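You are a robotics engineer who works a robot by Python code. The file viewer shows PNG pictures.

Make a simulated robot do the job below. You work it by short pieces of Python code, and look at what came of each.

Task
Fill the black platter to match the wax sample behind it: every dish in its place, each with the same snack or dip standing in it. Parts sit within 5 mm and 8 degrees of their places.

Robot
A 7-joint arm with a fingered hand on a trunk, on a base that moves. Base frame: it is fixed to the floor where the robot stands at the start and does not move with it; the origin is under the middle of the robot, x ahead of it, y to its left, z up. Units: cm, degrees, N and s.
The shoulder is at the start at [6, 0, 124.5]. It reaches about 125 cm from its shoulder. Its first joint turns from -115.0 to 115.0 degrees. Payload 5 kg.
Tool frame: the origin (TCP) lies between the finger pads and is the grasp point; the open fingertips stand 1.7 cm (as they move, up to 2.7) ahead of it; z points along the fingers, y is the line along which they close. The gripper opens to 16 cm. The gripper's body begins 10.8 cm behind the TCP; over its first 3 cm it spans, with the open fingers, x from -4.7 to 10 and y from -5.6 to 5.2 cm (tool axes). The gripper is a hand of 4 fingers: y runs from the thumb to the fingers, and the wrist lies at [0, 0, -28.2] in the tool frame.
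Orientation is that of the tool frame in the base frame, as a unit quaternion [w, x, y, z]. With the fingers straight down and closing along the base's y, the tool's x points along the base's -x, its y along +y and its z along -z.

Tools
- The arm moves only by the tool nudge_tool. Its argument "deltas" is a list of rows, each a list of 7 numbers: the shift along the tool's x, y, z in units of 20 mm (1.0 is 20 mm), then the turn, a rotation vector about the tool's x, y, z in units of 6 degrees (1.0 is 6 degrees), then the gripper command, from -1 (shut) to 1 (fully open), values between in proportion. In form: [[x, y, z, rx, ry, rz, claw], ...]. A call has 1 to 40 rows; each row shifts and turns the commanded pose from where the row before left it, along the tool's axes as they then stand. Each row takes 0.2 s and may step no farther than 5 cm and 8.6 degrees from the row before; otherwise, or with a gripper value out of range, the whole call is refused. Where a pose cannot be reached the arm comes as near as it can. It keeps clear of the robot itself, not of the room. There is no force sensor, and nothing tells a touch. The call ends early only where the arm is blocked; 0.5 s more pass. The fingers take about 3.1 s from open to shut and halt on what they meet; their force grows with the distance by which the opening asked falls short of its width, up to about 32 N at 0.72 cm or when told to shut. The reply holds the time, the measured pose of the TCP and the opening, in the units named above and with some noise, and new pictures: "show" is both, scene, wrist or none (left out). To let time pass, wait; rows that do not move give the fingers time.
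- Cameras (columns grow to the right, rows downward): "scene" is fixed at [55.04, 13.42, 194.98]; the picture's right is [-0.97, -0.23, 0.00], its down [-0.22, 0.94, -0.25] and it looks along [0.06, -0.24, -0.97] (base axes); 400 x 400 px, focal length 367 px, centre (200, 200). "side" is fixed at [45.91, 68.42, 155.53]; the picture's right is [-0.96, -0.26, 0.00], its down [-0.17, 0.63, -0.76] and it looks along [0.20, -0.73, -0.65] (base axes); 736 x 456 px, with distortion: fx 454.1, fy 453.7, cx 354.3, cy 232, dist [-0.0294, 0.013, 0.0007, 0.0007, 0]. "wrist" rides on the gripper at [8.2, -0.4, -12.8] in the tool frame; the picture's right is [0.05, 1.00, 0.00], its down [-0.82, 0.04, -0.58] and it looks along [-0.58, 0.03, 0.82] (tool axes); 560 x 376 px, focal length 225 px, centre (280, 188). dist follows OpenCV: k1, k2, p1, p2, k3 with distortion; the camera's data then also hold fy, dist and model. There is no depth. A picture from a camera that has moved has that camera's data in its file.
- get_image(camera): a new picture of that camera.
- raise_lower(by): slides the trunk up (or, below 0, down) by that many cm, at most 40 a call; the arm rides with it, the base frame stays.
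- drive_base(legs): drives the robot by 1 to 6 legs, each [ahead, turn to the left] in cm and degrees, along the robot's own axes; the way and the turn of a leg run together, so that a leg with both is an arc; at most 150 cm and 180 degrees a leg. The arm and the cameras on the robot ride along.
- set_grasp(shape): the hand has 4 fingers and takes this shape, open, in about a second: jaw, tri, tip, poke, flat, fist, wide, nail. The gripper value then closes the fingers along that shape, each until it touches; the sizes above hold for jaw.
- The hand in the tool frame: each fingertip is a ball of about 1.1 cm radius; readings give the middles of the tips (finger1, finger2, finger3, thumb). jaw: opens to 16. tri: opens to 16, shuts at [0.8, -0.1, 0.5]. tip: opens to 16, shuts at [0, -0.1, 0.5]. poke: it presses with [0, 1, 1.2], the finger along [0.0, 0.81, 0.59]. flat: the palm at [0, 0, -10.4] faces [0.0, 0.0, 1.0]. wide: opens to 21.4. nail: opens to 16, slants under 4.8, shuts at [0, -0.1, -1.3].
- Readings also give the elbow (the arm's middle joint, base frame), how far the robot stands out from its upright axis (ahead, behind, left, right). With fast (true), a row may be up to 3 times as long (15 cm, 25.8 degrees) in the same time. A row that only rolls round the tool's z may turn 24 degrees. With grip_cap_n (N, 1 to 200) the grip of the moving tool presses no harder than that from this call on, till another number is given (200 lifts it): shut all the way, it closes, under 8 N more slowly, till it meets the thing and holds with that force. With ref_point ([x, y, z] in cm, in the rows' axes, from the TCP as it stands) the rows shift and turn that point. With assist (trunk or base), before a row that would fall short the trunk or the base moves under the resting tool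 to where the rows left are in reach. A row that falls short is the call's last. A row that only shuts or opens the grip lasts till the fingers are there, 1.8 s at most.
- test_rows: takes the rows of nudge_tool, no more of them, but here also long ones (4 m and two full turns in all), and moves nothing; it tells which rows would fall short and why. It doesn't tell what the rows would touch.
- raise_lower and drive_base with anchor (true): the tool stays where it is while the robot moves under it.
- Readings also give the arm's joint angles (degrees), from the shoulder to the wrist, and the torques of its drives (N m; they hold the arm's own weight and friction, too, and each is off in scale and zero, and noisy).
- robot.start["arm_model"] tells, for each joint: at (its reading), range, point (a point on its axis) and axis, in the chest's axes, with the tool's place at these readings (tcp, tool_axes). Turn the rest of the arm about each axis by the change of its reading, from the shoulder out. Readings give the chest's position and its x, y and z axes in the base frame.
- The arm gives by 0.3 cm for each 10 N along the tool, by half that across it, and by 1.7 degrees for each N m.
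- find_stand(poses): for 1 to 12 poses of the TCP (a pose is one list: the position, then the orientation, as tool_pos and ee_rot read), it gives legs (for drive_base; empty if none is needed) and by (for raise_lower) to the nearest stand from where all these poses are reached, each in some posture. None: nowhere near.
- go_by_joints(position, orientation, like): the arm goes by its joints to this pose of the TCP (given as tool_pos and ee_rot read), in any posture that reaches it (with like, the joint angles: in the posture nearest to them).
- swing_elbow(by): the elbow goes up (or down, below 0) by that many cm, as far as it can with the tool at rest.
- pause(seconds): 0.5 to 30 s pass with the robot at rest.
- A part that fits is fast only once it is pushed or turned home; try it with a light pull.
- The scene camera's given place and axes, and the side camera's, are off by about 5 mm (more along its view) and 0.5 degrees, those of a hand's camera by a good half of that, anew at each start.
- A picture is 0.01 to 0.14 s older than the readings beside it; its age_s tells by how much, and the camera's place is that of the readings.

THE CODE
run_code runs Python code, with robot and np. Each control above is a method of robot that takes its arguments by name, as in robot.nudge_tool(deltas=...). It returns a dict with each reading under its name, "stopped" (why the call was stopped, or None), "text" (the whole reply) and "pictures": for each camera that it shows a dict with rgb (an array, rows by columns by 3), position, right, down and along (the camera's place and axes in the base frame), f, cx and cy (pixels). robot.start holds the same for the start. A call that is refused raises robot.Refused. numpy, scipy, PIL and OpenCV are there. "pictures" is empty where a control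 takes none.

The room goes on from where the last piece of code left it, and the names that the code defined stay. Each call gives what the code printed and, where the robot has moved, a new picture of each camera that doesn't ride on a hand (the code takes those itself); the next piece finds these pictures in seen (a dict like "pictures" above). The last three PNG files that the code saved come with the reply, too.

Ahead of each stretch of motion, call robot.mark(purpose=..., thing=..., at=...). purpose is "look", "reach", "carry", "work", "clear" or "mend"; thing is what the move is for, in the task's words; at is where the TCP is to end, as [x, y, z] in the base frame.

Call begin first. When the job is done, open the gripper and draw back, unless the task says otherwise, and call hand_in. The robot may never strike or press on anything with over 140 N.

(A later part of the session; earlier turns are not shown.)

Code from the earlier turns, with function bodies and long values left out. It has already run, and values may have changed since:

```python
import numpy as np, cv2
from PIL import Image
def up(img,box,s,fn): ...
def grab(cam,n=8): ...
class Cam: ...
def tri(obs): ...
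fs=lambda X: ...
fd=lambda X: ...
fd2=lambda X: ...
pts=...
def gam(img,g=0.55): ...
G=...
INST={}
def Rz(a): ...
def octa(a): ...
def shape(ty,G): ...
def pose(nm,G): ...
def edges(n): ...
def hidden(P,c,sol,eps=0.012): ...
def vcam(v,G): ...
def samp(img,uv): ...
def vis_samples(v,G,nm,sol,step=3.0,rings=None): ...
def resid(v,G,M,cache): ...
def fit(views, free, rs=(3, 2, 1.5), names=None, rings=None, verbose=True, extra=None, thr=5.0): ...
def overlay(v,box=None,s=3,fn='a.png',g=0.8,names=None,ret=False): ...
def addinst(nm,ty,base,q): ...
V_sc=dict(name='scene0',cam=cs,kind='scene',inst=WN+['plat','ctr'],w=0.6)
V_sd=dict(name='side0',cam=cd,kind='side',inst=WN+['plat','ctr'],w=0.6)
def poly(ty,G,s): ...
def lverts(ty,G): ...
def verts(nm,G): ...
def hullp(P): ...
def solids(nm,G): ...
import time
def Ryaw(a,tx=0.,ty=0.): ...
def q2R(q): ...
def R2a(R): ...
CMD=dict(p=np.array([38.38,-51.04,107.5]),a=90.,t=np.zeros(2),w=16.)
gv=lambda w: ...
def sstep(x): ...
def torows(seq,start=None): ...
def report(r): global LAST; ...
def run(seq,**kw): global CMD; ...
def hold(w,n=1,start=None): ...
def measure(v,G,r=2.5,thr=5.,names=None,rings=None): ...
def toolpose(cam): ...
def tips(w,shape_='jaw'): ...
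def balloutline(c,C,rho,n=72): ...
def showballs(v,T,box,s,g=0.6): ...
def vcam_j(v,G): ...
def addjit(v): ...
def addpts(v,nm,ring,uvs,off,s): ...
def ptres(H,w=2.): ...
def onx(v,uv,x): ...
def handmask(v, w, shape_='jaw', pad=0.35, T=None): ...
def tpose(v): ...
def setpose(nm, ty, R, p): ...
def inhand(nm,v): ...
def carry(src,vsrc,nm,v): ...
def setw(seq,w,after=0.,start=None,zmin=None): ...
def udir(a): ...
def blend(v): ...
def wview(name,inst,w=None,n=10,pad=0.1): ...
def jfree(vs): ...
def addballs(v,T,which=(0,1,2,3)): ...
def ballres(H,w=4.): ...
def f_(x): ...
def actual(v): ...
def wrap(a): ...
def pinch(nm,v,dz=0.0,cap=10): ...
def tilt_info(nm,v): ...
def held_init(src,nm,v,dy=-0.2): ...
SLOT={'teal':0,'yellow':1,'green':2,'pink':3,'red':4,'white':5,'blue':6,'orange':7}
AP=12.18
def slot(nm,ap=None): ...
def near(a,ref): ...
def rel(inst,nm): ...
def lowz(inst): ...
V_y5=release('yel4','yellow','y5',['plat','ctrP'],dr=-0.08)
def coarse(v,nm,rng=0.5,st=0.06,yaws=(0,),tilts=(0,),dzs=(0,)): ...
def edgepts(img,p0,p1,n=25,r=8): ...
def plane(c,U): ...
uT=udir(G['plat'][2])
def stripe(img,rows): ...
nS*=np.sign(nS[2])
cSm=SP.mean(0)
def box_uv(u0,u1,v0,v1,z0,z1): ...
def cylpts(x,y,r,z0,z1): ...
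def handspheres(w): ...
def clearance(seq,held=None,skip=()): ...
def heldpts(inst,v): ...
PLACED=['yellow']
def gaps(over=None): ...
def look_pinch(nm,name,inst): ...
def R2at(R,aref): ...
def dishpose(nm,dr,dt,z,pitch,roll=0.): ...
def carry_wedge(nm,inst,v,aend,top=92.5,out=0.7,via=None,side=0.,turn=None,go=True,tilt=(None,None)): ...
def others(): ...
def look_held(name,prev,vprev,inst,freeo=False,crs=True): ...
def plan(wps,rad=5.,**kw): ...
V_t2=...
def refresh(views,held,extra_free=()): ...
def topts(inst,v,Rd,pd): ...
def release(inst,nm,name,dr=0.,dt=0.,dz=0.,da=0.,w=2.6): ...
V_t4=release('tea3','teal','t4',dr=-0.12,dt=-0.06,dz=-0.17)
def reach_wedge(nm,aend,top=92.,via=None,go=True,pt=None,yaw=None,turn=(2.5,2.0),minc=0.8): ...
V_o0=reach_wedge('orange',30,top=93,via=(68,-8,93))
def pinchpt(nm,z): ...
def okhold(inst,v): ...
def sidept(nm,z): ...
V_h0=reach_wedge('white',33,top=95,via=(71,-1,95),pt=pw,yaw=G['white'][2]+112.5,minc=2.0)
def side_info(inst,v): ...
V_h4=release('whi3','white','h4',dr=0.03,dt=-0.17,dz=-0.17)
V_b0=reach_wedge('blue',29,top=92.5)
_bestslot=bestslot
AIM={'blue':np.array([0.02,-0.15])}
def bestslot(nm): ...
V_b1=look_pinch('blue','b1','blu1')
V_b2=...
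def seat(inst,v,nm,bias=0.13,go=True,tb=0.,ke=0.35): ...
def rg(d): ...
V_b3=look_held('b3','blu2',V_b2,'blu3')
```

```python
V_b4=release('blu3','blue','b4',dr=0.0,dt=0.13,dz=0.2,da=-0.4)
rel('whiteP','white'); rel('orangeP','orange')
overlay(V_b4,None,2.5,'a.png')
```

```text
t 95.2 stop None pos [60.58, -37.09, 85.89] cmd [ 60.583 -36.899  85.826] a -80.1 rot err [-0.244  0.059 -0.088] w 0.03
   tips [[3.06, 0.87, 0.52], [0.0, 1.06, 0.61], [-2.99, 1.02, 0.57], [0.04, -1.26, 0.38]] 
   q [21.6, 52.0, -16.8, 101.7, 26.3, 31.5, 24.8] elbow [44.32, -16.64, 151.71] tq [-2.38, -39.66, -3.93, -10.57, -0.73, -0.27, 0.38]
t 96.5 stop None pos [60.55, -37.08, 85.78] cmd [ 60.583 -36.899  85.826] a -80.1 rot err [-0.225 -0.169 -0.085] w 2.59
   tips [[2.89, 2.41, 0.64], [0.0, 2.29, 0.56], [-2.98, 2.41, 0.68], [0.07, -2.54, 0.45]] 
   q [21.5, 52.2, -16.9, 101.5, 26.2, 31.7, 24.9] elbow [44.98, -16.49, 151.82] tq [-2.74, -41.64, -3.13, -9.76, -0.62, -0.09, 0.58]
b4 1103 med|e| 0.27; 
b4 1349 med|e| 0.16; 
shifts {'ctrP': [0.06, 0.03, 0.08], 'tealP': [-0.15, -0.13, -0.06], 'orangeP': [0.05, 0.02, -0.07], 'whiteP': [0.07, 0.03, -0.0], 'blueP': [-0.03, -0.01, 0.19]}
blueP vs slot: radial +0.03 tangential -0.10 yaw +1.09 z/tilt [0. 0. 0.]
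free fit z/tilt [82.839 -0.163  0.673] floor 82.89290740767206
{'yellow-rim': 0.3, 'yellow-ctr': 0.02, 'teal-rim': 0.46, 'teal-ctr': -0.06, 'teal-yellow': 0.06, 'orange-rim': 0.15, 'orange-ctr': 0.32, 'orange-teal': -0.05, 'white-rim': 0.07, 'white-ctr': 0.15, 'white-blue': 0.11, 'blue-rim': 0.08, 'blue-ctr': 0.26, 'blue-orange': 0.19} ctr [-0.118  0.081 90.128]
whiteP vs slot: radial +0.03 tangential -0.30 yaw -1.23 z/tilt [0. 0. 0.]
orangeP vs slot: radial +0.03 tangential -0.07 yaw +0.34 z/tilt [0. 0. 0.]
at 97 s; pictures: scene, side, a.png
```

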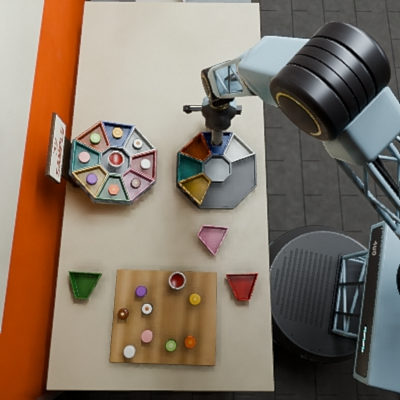

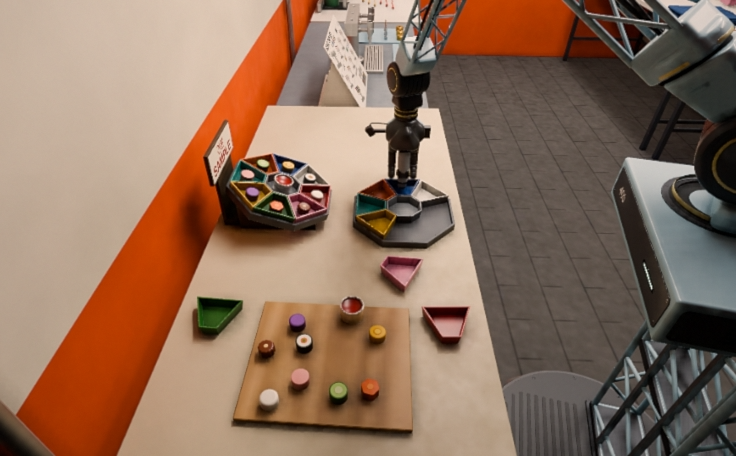

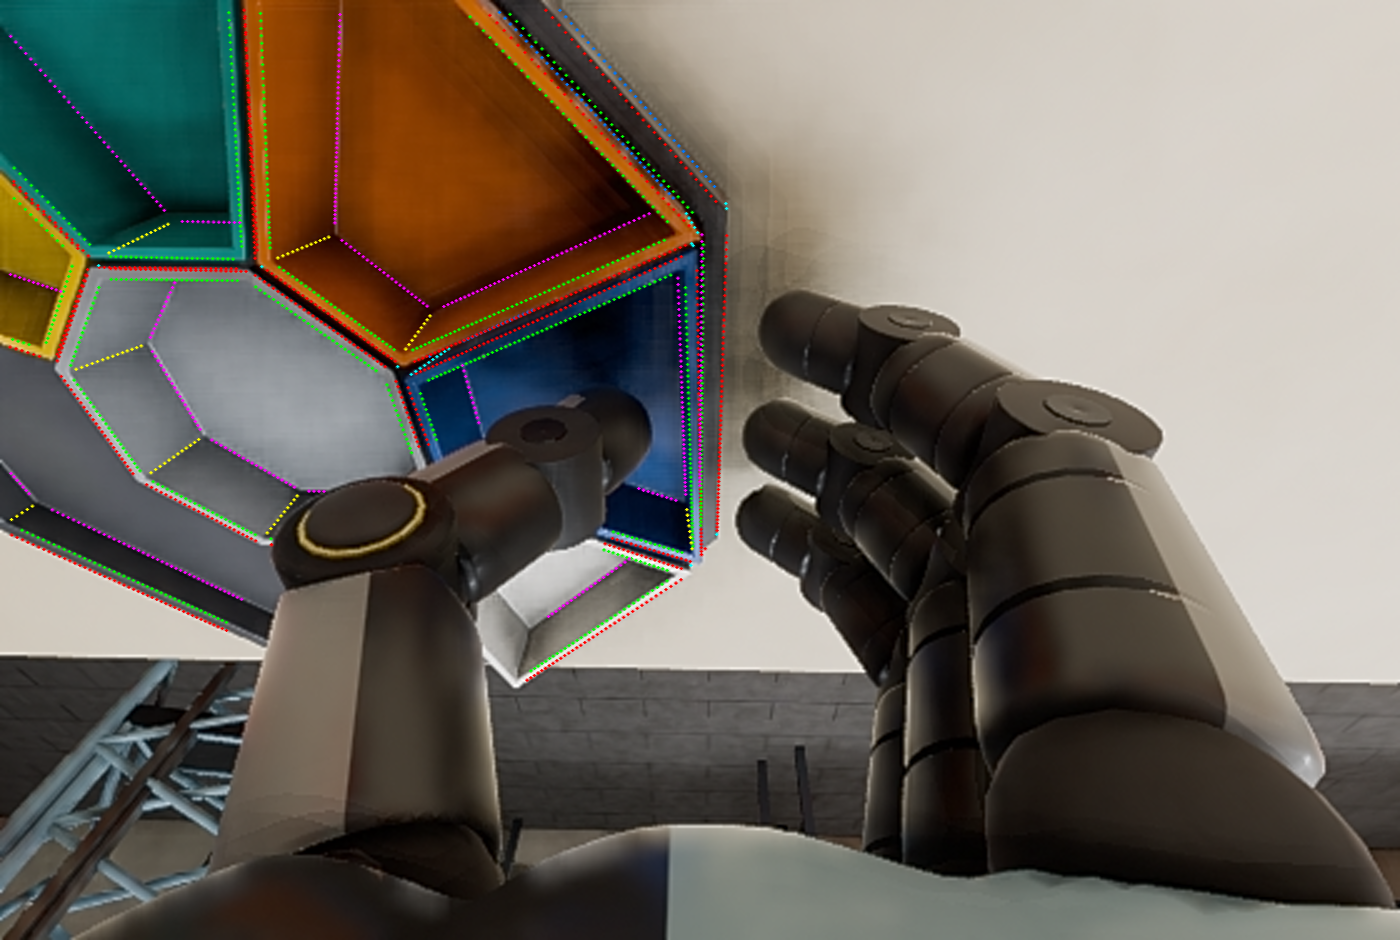

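```python
def coarse_jit(v,names,rng=0.24,st=0.06):
    G[v['jit']][:]=0; c=vcam(v,G); sol=sum([solids(n,G) for n in v['inst']],[]); Ps=[];Ns=[];Ws=[]
    for nm in names:
        s=vis_samples(v,G,nm,sol,step=4.)
        if s is None: continue
        ia,ib,la,rg_,uv,t=s; k=np.isin(rg_,(0,1,3)); V=verts(nm,G); Ps.append((V[ia]+(V[ib]-V[ia])*la[:,None])[k]); Ns.append(np.c_[-t[:,1],t[:,0]][k])
    P=np.vstack(Ps); n=np.vstack(Ns); img=cv2.GaussianBlur(c.img,(0,0),0.6); o=np.arange(-rng,rng+1e-6,st)
    D=np.array([(x,y,z) for x in o for y in o for z in o[1:-1]]); U=c.proj(P[None]-D[:,None])
    s=np.sqrt(np.linalg.norm(samp(img,U+0.6*n)-samp(img,U-0.6*n),axis=2)).mean(1)-0.5*(D**2).sum(1)
    G[v['jit']][:3]=v['cam'].R@D[s.argmax()]
G['tealP'][:3]+=[0.15,0.13,0.06]; G['ctrP'][:3]-=[0.06,0.03,0.08]; G['orangeP'][:3]-=[0.05,0.02,-0.07]; G['whiteP'][:3]-=[0.07,0.03,0]
coarse_jit(V_b4,[k for k in V_b4['inst'] if k!='blueP']); print(G['j_b4'])
coarse(V_b4,'blueP',rng=0.24,yaws=(-1,-0.5,0,0.5))
fit([V_b4],[('blueP',[0,1,2])]+jfree([V_b4]),rs=(1.5,1.2)); print(G['j_b4'])
refresh([V_h4,V_b2,V_b4],['blu2']); print(G['j_b4'],G['j_b2'])
for k in PLACED: rel(k+'P',k)
print(rg(gaps()),G['ctrP'][:3]-G['plat'][:3])
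overlay(V_b4,(0,0,330,300),4,'a.png')
```

```text
[-0.013  0.047  0.035  0.     0.     0.   ]
b4 1457 med|e| 0.16; 
[-0.036  0.031  0.043  0.118 -0.003  0.028]
h4 1083 med|e| 0.18; b2 1341 med|e| 0.15; b4 1455 med|e| 0.15; 
shifts {'yellowP': [-0.02, 0.02, 0.02]}
[-0.042  0.041  0.048  0.098  0.004  0.021] [-0.074  0.087  0.062  0.047 -0.045  0.025]
yellowP vs slot: radial -0.11 tangential -0.06 yaw -0.24 z/tilt [0. 0. 0.]
tealP vs slot: radial -0.12 tangential -0.06 yaw -0.29 z/tilt [0. 0. 0.]
orangeP vs slot: radial -0.01 tangential -0.11 yaw +0.37 z/tilt [0. 0. 0.]
whiteP vs slot: radial +0.08 tangential -0.35 yaw -1.23 z/tilt [0. 0. 0.]
blueP vs slot: radial +0.03 tangential -0.16 yaw +1.13 z/tilt [0. 0. 0.]
{'yellow-rim': 0.3, 'yellow-ctr': 0.08, 'teal-rim': 0.3, 'teal-ctr': 0.18, 'teal-yellow': 0.07, 'orange-rim': 0.19, 'orange-ctr': 0.31, 'orange-teal': 0.14, 'white-rim': 0.02, 'white-ctr': 0.15, 'white-blue': 0.11, 'blue-rim': 0.08, 'blue-ctr': 0.24, 'blue-orange': 0.19} [-0.178  0.055 90.087]
at 97 s; pictures: a.png
```

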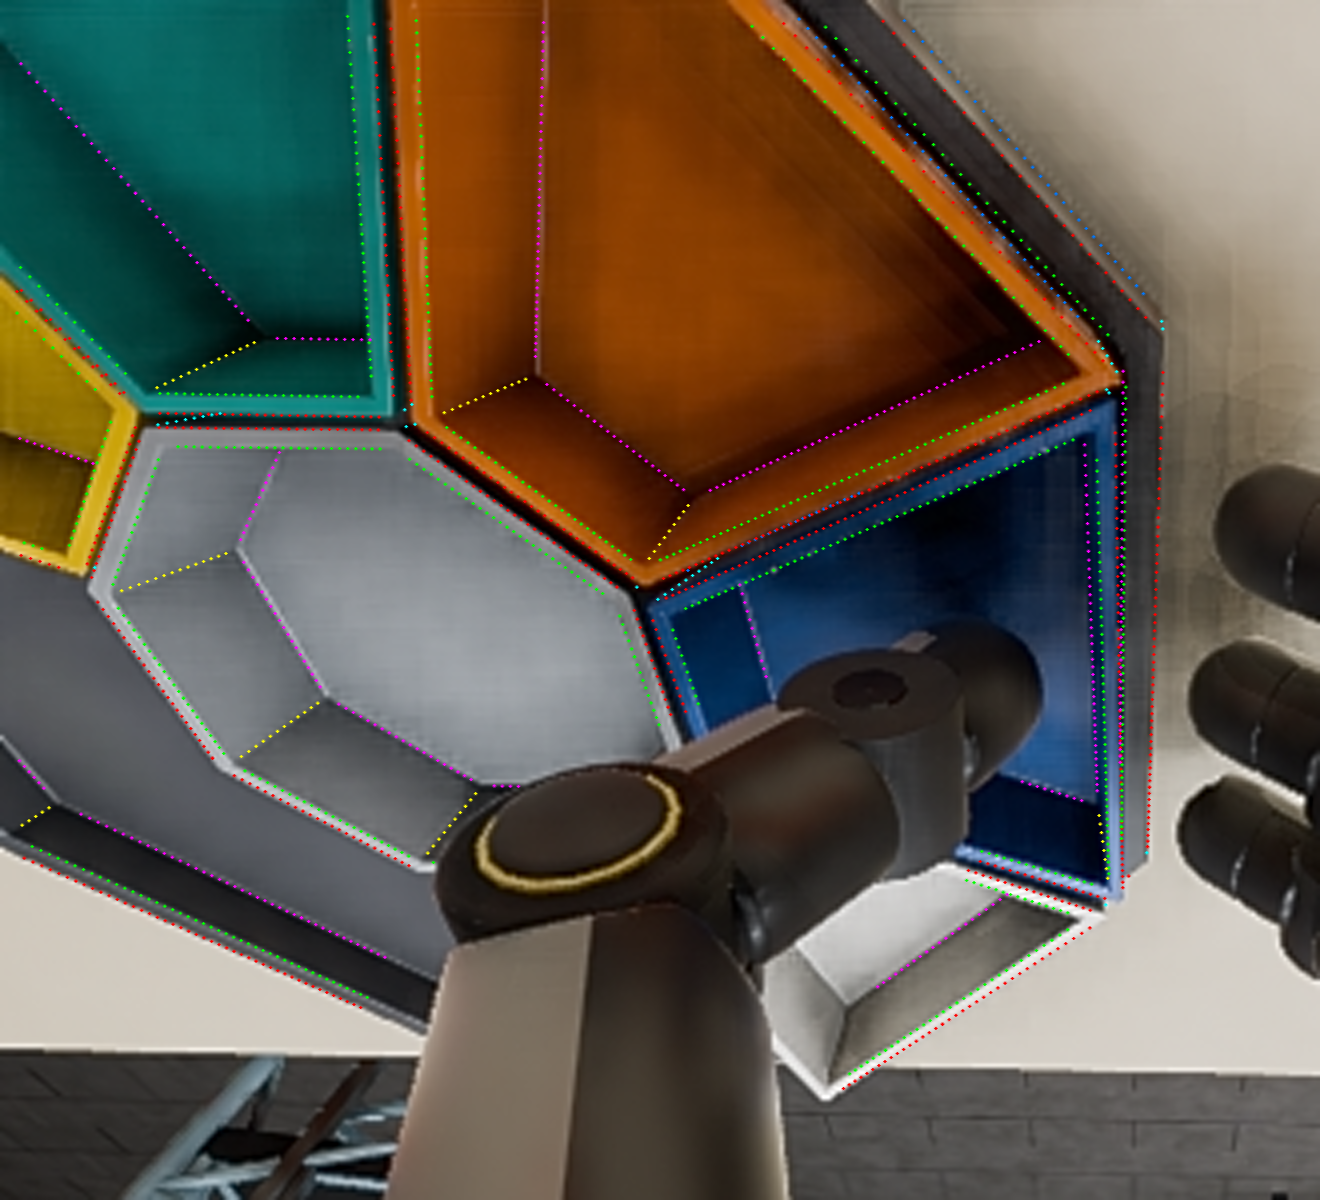

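```python
_pose=pose
def pose(nm,G):
    ty,base=INST[nm]
    if base!='samp': return _pose(nm,G)
    R,p=_pose('Splat',G); k=G[nm][0]
    if ty=='ctr': return R,p+R@np.array([0,0,G['pd'][3]+G['sap'][1]])
    return R@Rz(45*k),p+R@(G['sap'][0]*udir(45*k)+[0,0,G['pd'][3]+G['sap'][1]])
G['sap']=np.array([12.1,0.])
xS=uT-nS*(uT@nS); xS/=np.linalg.norm(xS); RS=np.c_[xS,np.cross(nS,xS),nS]
setpose('Splat','plat',RS,cSm-nS*(G['pd'][3]+G['dd'][1]))
SI=['Splat','Sctr']; addinst('Sctr','ctr','samp',[0])
for k,i in SLOT.items(): addinst('S'+k,'wedge','samp',[i]); SI.append('S'+k)
def sview(v):
    u=dict(v); u['inst']=SI; u['name']=v['name']+'S'; return u
SV=[sview(v) for v in (V_t2,V_t4,V_h0,V_y5,V_o0)]; SF=[sview(V_sc),sview(V_sd)]
fit(SF,[('Splat',range(6))],rs=(2,1.5)); print(G['Splat'])
Image.fromarray(np.vstack([overlay(SV[0],(340,0,560,330),3,ret=True)])).save('a.png')
overlay(SV[2],(0,160,200,376),4,'b.png'); overlay(SF[1],(215,140,345,240),9,'c.png')
```

```text
scene0S 530 med|e| 0.04; side0S 499 med|e| 0.05; 
[ 88.768 -18.331  12.713  88.073  -0.154 -18.02 ]
at 97 s; pictures: a.png, b.png, c.png
```

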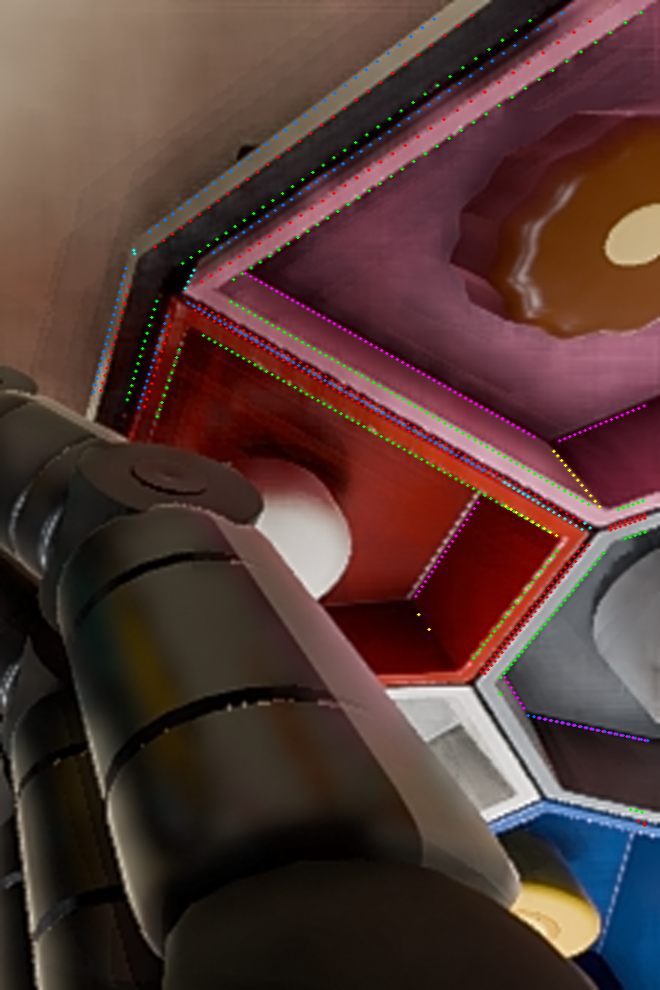

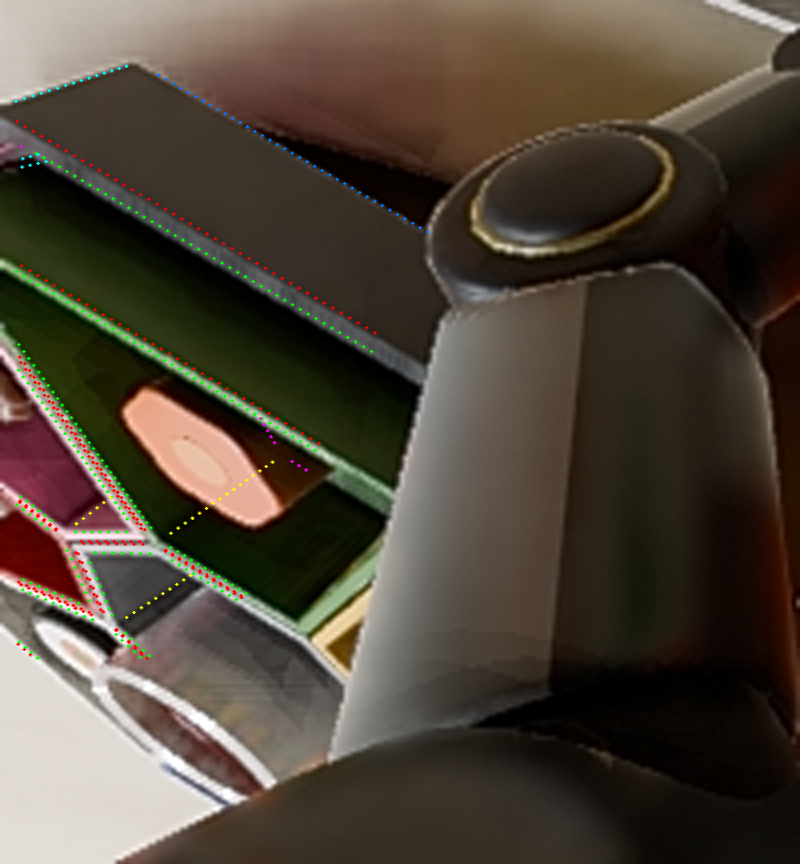

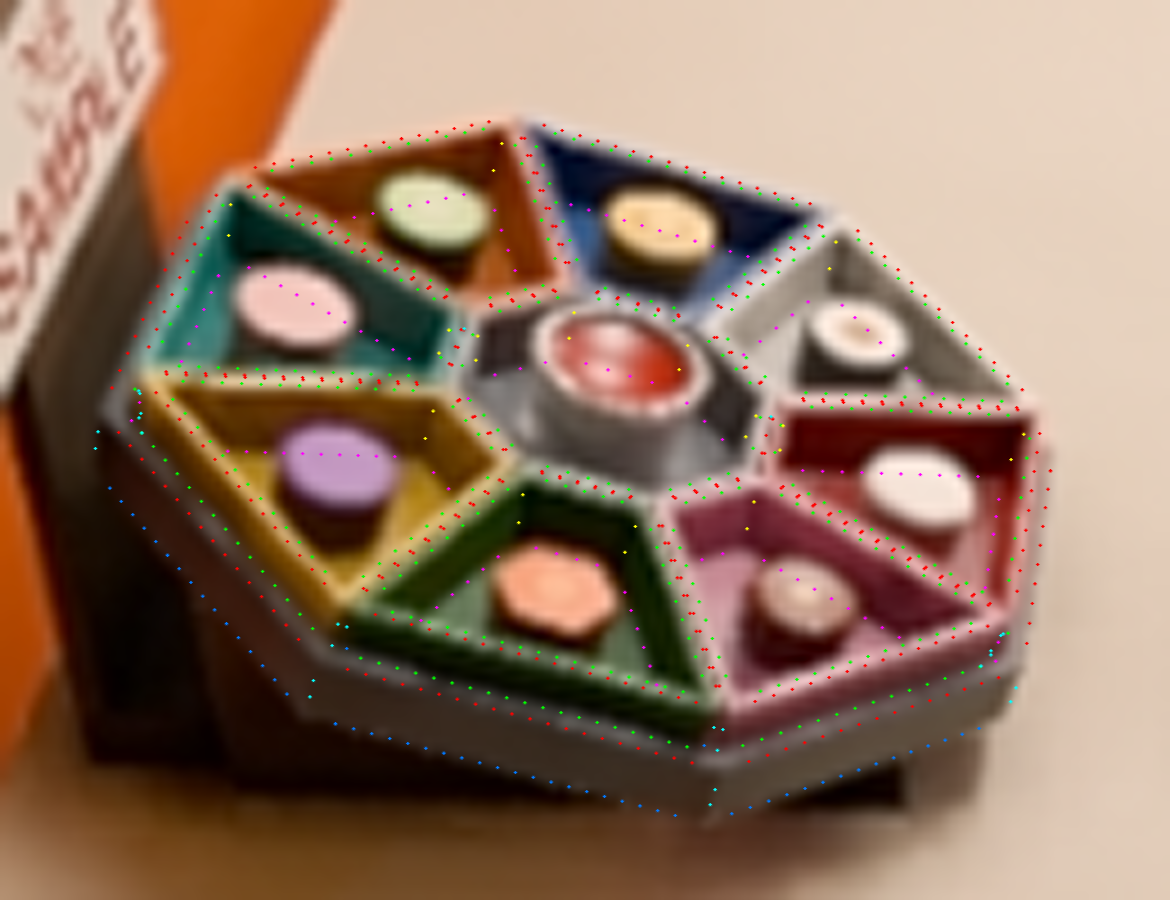

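```python
fit(SV+SF,[('Splat',range(6)),('sap',[0]),('sap',[1],0.1)]+jfree([V_h0,V_o0]),rs=(2,1.5,1.2)); print(G['Splat'],G['sap'])
cS,cD=vcam(V_sc,G),vcam(V_sd,G); RS,pS=pose('Splat',G)
top_sc={'orange':(352,280),'blue':(576,224),'white':(779,334),'red':(856,539),'pink':(759,727),'green':(538,795),'yellow':(318,688),'teal':(243,469),'ctr':(559,488)}
top_sd={'orange':(481,233),'blue':(734,250),'white':(954,370),'red':(1020,542),'pink':(893,660),'green':(616,654),'yellow':(375,516),'teal':(327,340),'ctr':(688,398)}
for k in top_sc:
    P,e=tri([(cS,np.array([60,110])+np.array(top_sc[k])/10),(cD,np.array([215,140])+np.array(top_sd[k])/10)])
    l=Rz(-45*SLOT.get(k,0))@RS.T@(P-pS); print(k,'radial,tangential,top above platter floor',l-[0,0,G['pd'][3]],e)
names=['purple','sushi','choc','pinkS','whiteS','cucumber','carrot','yellowS','dip']; SN={}
for n,x,y in zip(names,*pts['snk'][:2]):
    P,e=tri([(cS,fs(x)),(cD,fd(y))]); SN[n]=P; print(n,P,e)
for x,y in zip(*pts['board'][:2]): print(tri([(cS,fs(x)),(cD,fd(y))]))
```

```text
t2S 681 med|e| 0.21; t4S 613 med|e| 0.19; white_hS 357 med|e| 0.12; y5S 148 med|e| 0.16; orange_hS 229 med|e| 0.16; scene0S 527 med|e| 0.04; side0S 487 med|e| 0.05; 
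[ 88.753 -18.304  12.666  88.032   0.18  -17.702] [12.131  0.001]
orange radial,tangential,top above platter floor [8.944 0.085 2.524] [array([ 0.1, -0. ]), array([-0.1, -0. ])]
blue radial,tangential,top above platter floor [9.102 0.009 2.328] [array([-0., -0.]), array([0., 0.])]
white radial,tangential,top above platter floor [ 8.94  -0.018  2.452] [array([0.1, 0. ]), array([-0.1, -0. ])]
red radial,tangential,top above platter floor [8.963 0.002 2.215] [array([-0.2, -0. ]), array([0.2, 0. ])]
pink radial,tangential,top above platter floor [8.967 0.016 2.346] [array([0., 0.]), array([-0.1, -0. ])]
green radial,tangential,top above platter floor [ 9.084 -0.023  2.455] [array([-0.1,  0. ]), array([0.1, 0. ])]
yellow radial,tangential,top above platter floor [9.097 0.05  2.484] [array([ 0., -0.]), array([-0., -0.])]
teal radial,tangential,top above platter floor [8.995 0.02  2.426] [array([ 0., -0.]), array([-0., -0.])]
ctr radial,tangential,top above platter floor [ 0.073 -0.034  3.678] [array([ 0., -0.]), array([-0., -0.])]
purple [71.245 16.641 85.321] [array([ 0., -0.]), array([-0., -0.])]
sushi [68.289 20.944 85.357] [array([ 0., -0.]), array([-0., -0.])]
choc [74.745 23.798 85.021] [array([-0.2,  0. ]), array([0.4, 0. ])]
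pinkS [66.407 28.071 85.225] [array([-0.1,  0. ]), array([0.1, 0. ])]
whiteS [70.153 33.141 85.125] [array([-0.2,  0. ]), array([0.4, 0. ])]
cucumber [59.227 28.924 85.161] [array([-0., -0.]), array([0.1, 0. ])]
carrot [54.162 26.882 85.106] [array([-0., -0.]), array([0., 0.])]
yellowS [55.529 15.294 85.301] [array([-0., -0.]), array([0.1, 0. ])]
dip [61.632 11.48  86.674] [array([0.1, 0. ]), array([-0.1, -0. ])]
(array([80.229, 12.218, 82.917]), [array([-0.,  0.]), array([0.1, 0. ])])
(array([50.97 ,  6.266, 83.015]), [array([0., 0.]), array([-0., -0.])])
(array([45.945, 31.62 , 83.136]), [array([0.1, 0. ]), array([-0.2, -0. ])])
(array([75.101, 37.454, 82.934]), [array([-0.1,  0. ]), array([0.1, 0. ])])
at 97 s; pictures: none, as the robot has not moved
```

```python
def release(inst,nm,name,dr=0.,dt=0.,dz=0.,da=0.,w=2.6):
    o,a=slot(nm); d=dr*udir(a)+dt*udir(a+90)+[0,0,dz]
    if np.linalg.norm(d)>0.04 or da: run(plan([CMD['p']+d],a=CMD['a']+da,vmax=0.5))
    robot.mark(purpose='clear',thing=nm+' dish',at=list(CMD['p']+[0,0,4]))
    run(hold(w)); time.sleep(0.4)
    addinst(nm+'P','wedge','plat',[*(G[inst][:2]+d[:2]),G[inst][2]])
    v=wview(name,[nm+'P']+others(),w)
    coarse_jit(v,others()); fit([v],jfree([v]),rs=(1.5,1.2),names=others(),verbose=False)
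    coarse(v,nm+'P',rng=0.42,yaws=(-1.5,-0.75,0,0.75,1.5))
    fit([v],[(nm+'P',[0,1,2])]+jfree([v]),rs=(1.5,1.2))
    if nm not in PLACED: PLACED.append(nm)
    refresh([v],[])
    for k in PLACED: rel(k+'P',k)
    R_,p_=pose(nm+'P',G); setpose('tmp','wedge',R_,p_); v['inst'][0]='tmp'
    fit([v],[('tmp',range(6))],rs=(1.5,1.2),names=['tmp'],verbose=False); print('free fit z/tilt',G['tmp'][3:],'floor',G['zt'][0]+G['pd'][3]); v['inst'][0]=nm+'P'
    print(rg(gaps()),'ctr',G['ctrP'][:3]-G['plat'][:3])
    return v
def look_held(name,prev,vprev,inst):
    v=wview(name,[],0.3); carry(prev,vprev,inst,v); v['inst']=[inst]+others()
    coarse_jit(v,others()); fit([v],jfree([v]),rs=(1.5,1.2),names=others(),verbose=False)
    carry(prev,vprev,inst,v)
    coarse(v,inst,rng=0.18,yaws=(-1.5,-0.75,0,0.75,1.5),tilts=(-2,-1,0,1))
    fit([v],[(inst,range(6))]+jfree([v]),rs=(2,1.5,1.2))
    tilt_info(inst,v); print('jit',G[v['jit']]); return v
V_r0=reach_wedge('red',-75,top=92)
if V_r0: overlay(V_r0,None,2.5,'a.png')
```

```text
16 every row is in reach {'sample': 14.1, 'sign': 32.9, 'wall': 41.4, 'dip': 10.9, 'snacks': 4.7}
t 100.2 stop None pos [43.53, 4.77, 87.49] cmd [43.57   5.105 87.6  ] a -75.5 rot err [-0.128  0.099 -0.024] w 2.62
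   tips [[2.89, 2.41, 0.64], [0.0, 2.29, 0.56], [-2.98, 2.41, 0.68], [-0.05, -2.59, 0.41]] 
   q [-7.2, 37.1, 0.3, 143.0, 40.5, -0.3, 42.3] elbow [39.29, 4.11, 161.86] tq [-4.59, -28.67, 2.38, -2.21, -0.63, -0.18, 0.21]
red_h 257 med|e| 0.16; 
red [ 43.702   4.92  -74.918] moved by [ 0.12  -0.137  0.629]
at 100 s; pictures: scene, side, a.png
```

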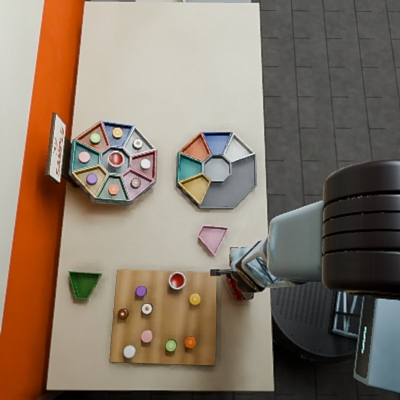

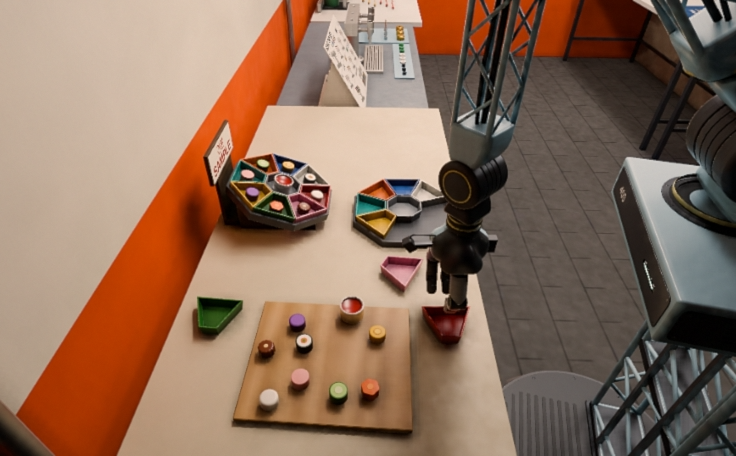

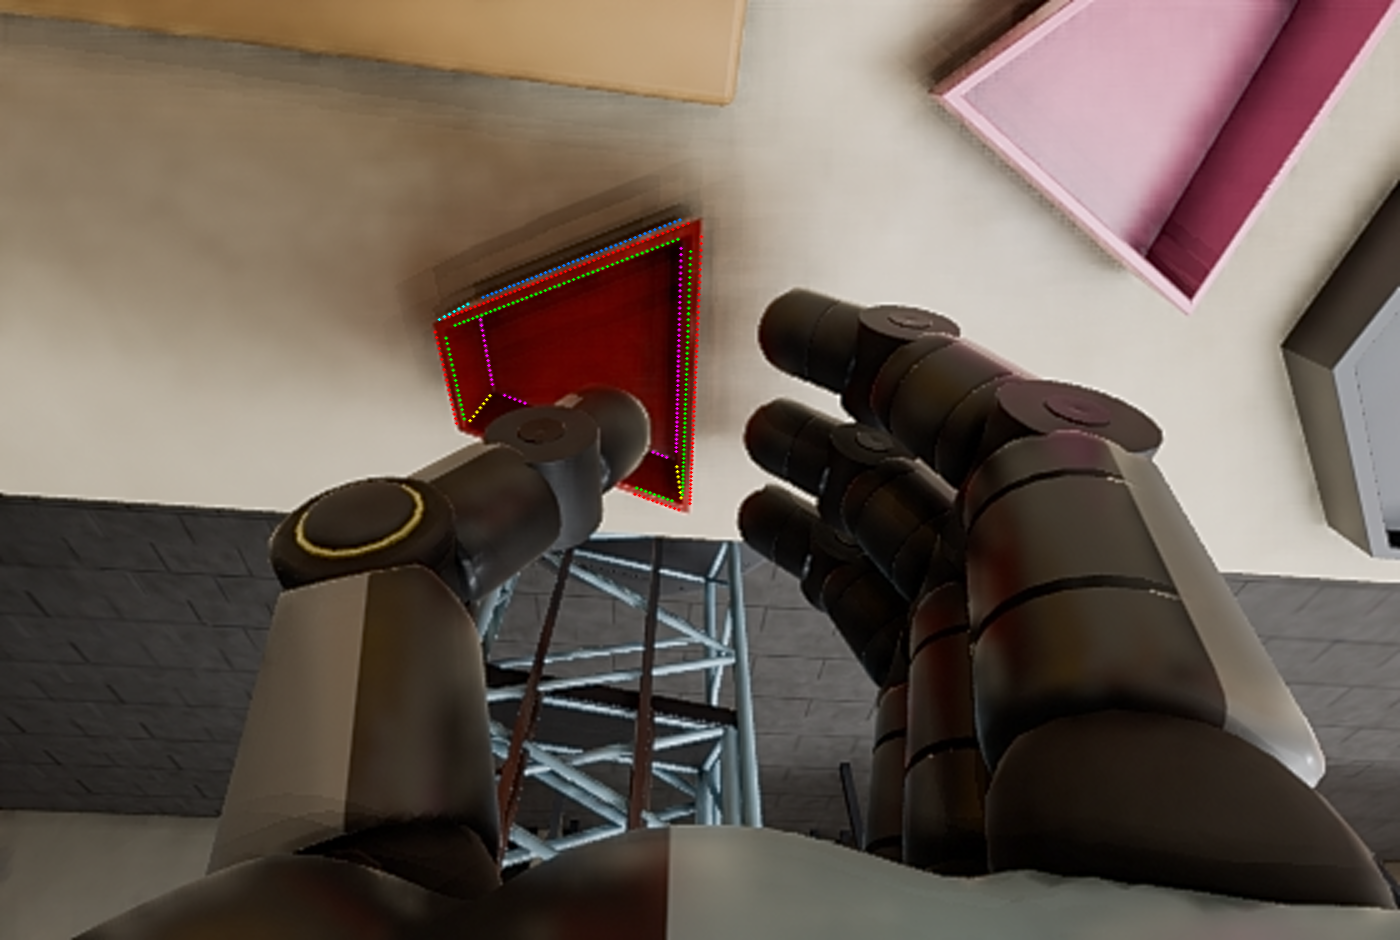

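```python
tgt=pinchpt('red',84.6); o,a=slot('red',AP+0.8); a=near(a,-168)-2.5
s1=plan([tgt],vmax=1.5); c=s1[-1]
s2=plan([[tgt[0],tgt[1],92],[o[0],o[1],92],[o[0],o[1],85.7]],a=a,rad=[(4,7),(7,2.5)],turn=(4,4),vmax=4.2,acc=1.0,start=c)
print(len(s1),len(s2),robot.test_rows(deltas=torows(s1+s2))['text']); print(LAST['text'])
```

```text
3 18 every row is in reach
fingertips at the last pose, as now bent (base frame): [[43.5, -31.6, 85.1], [43.1, -28.6, 85.1], [42.5, -25.7, 85.1], [47.9, -27.7, 85.3]]
time_s: 100.2
tool_pos: [43.53, 4.77, 87.49]
ee_rot: [0.001, 0.992, 0.126, 0.001]
gripper_width: 2.62
shape: jaw
fingertips: [[2.89, 2.41, 0.64], [0.0, 2.29, 0.56], [-2.98, 2.41, 0.68], [-0.05, -2.59, 0.41]]
joint angles: [-7.2, 37.1, 0.3, 143.0, 40.5, -0.3, 42.3]
joint torques: [-4.59, -28.67, 2.38, -2.21, -0.63, -0.18, 0.21]
elbow: [39.29, 4.11, 161.86]
joints allow a turn about the tool's z of: [250.0, -360.0]
trunk travel left (down, up): [-60.0, 39.0]
robot x, y, heading: [-0.02, -0.57, 0.4]
stands out: [54.0, 31.0, 35.0, 35.0]
chest position: [0.1, 0.02, 124.43]
chest axes: [[1.0, 0.0001, -0.0002], [-0.0001, 1.0, -0.0001], [0.0002, 0.0001, 1.0]]
at 100 s; pictures: scene, side
```

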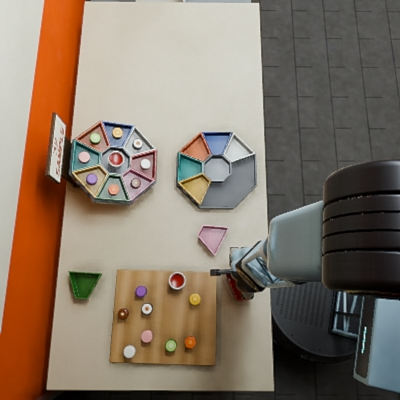

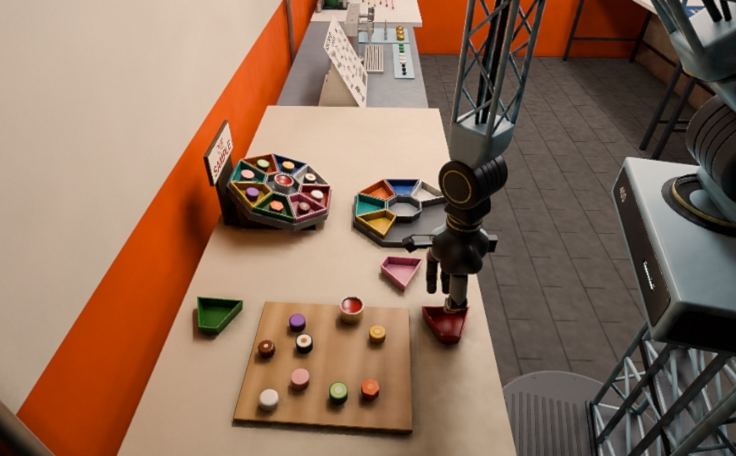

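```python
AIM['red']=np.array([0.08,-0.1])
pinch('red',V_r0,dz=0.04); time.sleep(0.3)
V_r1=look_pinch('red','r1','red1'); overlay(V_r1,(130,40,450,280),3,'b.png')
if okhold('red1',V_r1):
    r=carry_wedge('red','red1',V_r1,-168,top=92,out=0.7,side=-0.2)
    if r:
        V_r2=look_held('r2','red1',V_r1,'red2'); refresh([V_b4,V_r2],['red2']); rel('red2','red'); rel('whiteP','white'); overlay(V_r2,None,2.8,'a.png')
```

```text
actual [43.548  4.748 87.438] -75.31740297530989 target [43.689  4.968 84.604] -74.91805151616012
t 103.1 stop None pos [43.77, 5.23, 84.57] cmd [43.712  5.326 84.765] a -75.1 rot err [ 0.     0.    -0.208] w 0.01
   tips [[2.95, 0.86, 0.63], [0.01, 1.14, 0.64], [-2.96, 1.24, 0.57], [0.06, -1.09, 0.31]] 
   q [-3.9, 41.7, 4.1, 141.7, 39.8, -4.3, 42.2] elbow [42.26, 2.98, 158.89] tq [-1.89, -28.4, 3.44, -3.19, -0.53, -0.22, 0.25]
r1 233 med|e| 0.10; 
red1 [ 43.794   4.902 -72.671  82.134  -0.236   0.213] wall top in hand [ 0.001  0.264 -0.088] yaw in hand 2.10
at 103 s; pictures: scene, side, b.png
```

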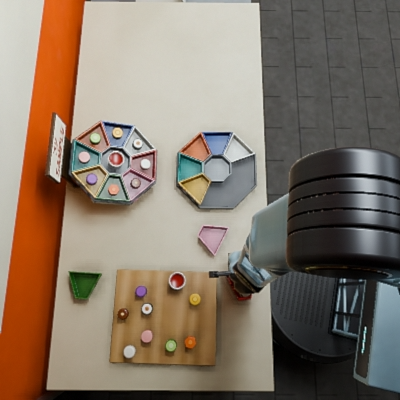

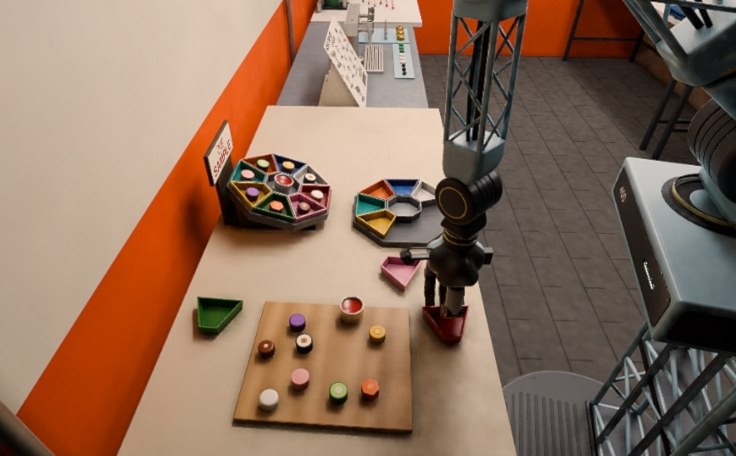

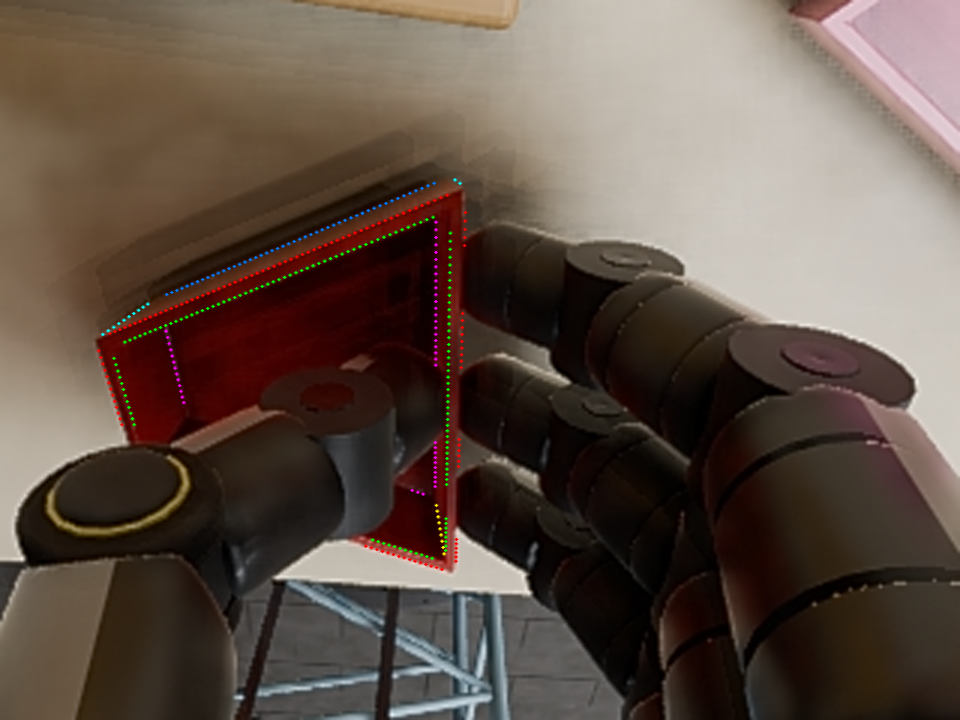

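```python
def okhold(inst,v):
    Rh,ph=inhand(inst,v); top=ph+Rh@np.array([0,0,G['dd'][1]])
    return abs(top[0])<0.5 and abs(top[1])<0.5 and -0.45<top[2]<0.15 and abs(G[inst][4])<3 and abs(G[inst][5])<4
r=carry_wedge('red','red1',V_r1,-168,top=92,out=0.7,side=-0.2)
if r:
    V_r2=look_held('r2','red1',V_r1,'red2'); refresh([V_b4,V_r2],['red2']); rel('red2','red'); rel('whiteP','white'); overlay(V_r2,None,2.8,'a.png')
```

```text
aim red [ 0.119 -0.276] {'pink-red': 0.14, 'red-rim': 0.09, 'red-ctr': 0.11, 'red-white': 0.13} least gap 0.02
20 every row is in reach {'sample': 22.8, 'sign': 40.3, 'wall': 48.8, 'dip': 9.4, 'snacks': 4.2}
t 107.5 stop None pos [45.48, -27.92, 87.19] cmd [ 45.537 -27.697  87.266] a -169.4 rot err [-0.161 -0.015  0.003] w 0.01
   tips [[2.95, 0.86, 0.63], [0.01, 1.14, 0.64], [-2.96, 1.24, 0.57], [0.06, -1.09, 0.31]] 
   q [9.2, 44.7, -29.5, 129.0, 63.9, 22.6, 76.2] elbow [43.0, -8.11, 157.49] tq [-1.82, -33.33, -4.73, -4.92, -0.44, -0.19, 0.27]
r2 1533 med|e| 0.17; 
red2 [  45.109  -27.854 -167.277   84.826    0.04    -3.642] wall top in hand [-0.007  0.202 -0.113] yaw in hand 2.01
jit [ 0.026  0.056  0.07   0.129  0.046 -0.059]
b4 1456 med|e| 0.15; r2 1540 med|e| 0.14; 
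shifts {}
red2 vs slot: radial +0.97 tangential -0.21 yaw +0.13 z/tilt [84.827  0.063 -3.682]
whiteP vs slot: radial +0.07 tangential -0.33 yaw -1.26 z/tilt [0. 0. 0.]
at 107 s; pictures: scene, side, a.png
```

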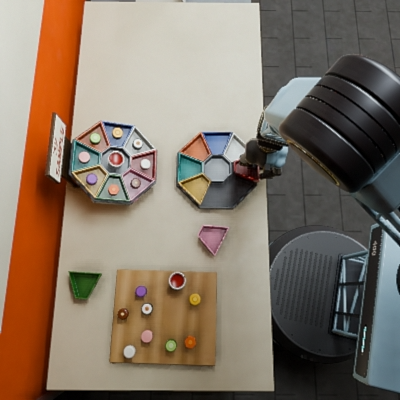

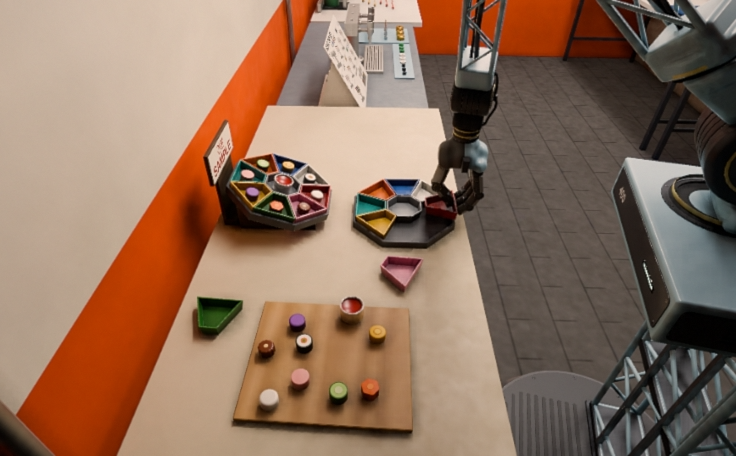

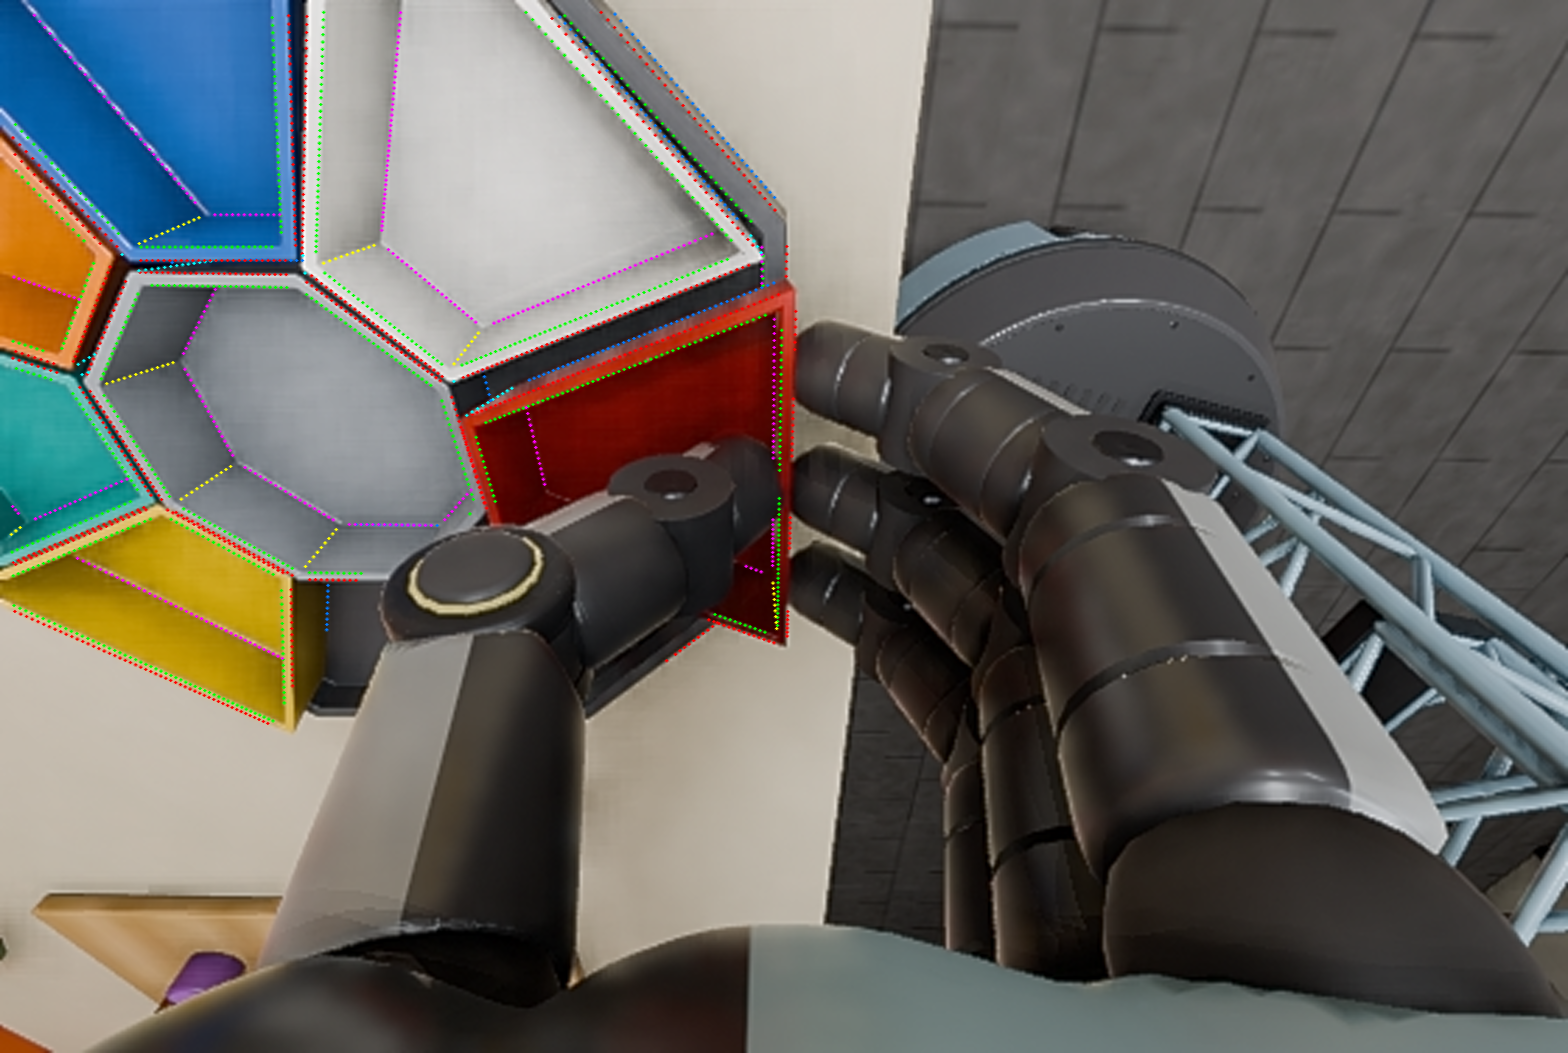

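```python
AIM['red']=np.array([0.06,-0.05])
seat('red2',V_r2,'red',bias=0.1)
V_r3=look_held('r3','red2',V_r2,'red3'); refresh([V_r3],['red3']); rel('red3','red'); rel('whiteP','white'); print(lowz('red3'),rg(gaps({'red':G['red3'][:3]}))); overlay(V_r3,None,2.5,'a.png')
```

```text
aim red [ 0.12  -0.271] {'pink-red': 0.14, 'red-rim': 0.09, 'red-ctr': 0.1, 'red-white': 0.13} least gap 0.03
outer gap 0.47 pitch -3.7 tcp [ 46.301 -27.773  85.744] move [ 0.804 -0.015 -1.525] -169.57418431173355 [0. 0.] e [-0.063 -0.093 -0.057]
t 108.8 stop None pos [46.39, -27.76, 85.68] cmd [ 46.342 -27.712  85.741] a -169.6 rot err [-0.088  0.073 -0.286] w 0.01
   tips [[2.95, 0.86, 0.63], [0.01, 1.14, 0.64], [-2.96, 1.24, 0.57], [0.06, -1.09, 0.31]] 
   q [10.1, 46.4, -27.8, 127.8, 65.4, 21.6, 75.3] elbow [43.93, -8.78, 156.18] tq [-2.5, -31.95, -4.88, -6.14, -0.54, -0.16, 0.16]
r3 1499 med|e| 0.15; 
red3 [  45.864  -27.828 -167.146   83.32     0.153   -3.37 ] wall top in hand [ 0.001  0.212 -0.112] yaw in hand 2.09
jit [ 0.075  0.077  0.015  0.052 -0.054 -0.053]
r3 1506 med|e| 0.14; 
shifts {'whiteP': [0.04, -0.03, 0.29]}
red3 vs slot: radial +0.23 tangential -0.07 yaw +0.25 z/tilt [83.318  0.064 -3.347]
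whiteP vs slot: radial +0.07 tangential -0.29 yaw -0.97 z/tilt [0. 0. 0.]
82.88818474309538 {'yellow-rim': 0.29, 'yellow-ctr': 0.09, 'teal-rim': 0.3, 'teal-ctr': 0.2, 'teal-yellow': 0.08, 'orange-rim': 0.18, 'orange-ctr': 0.32, 'orange-teal': 0.17, 'white-rim': 0.05, 'white-ctr': 0.14, 'white-blue': 0.11, 'blue-rim': 0.09, 'blue-ctr': 0.24, 'blue-orange': 0.17, 'red-rim': -0.05, 'red-ctr': 0.22, 'red-white': 0.03}
at 109 s; pictures: scene, side, a.png
```

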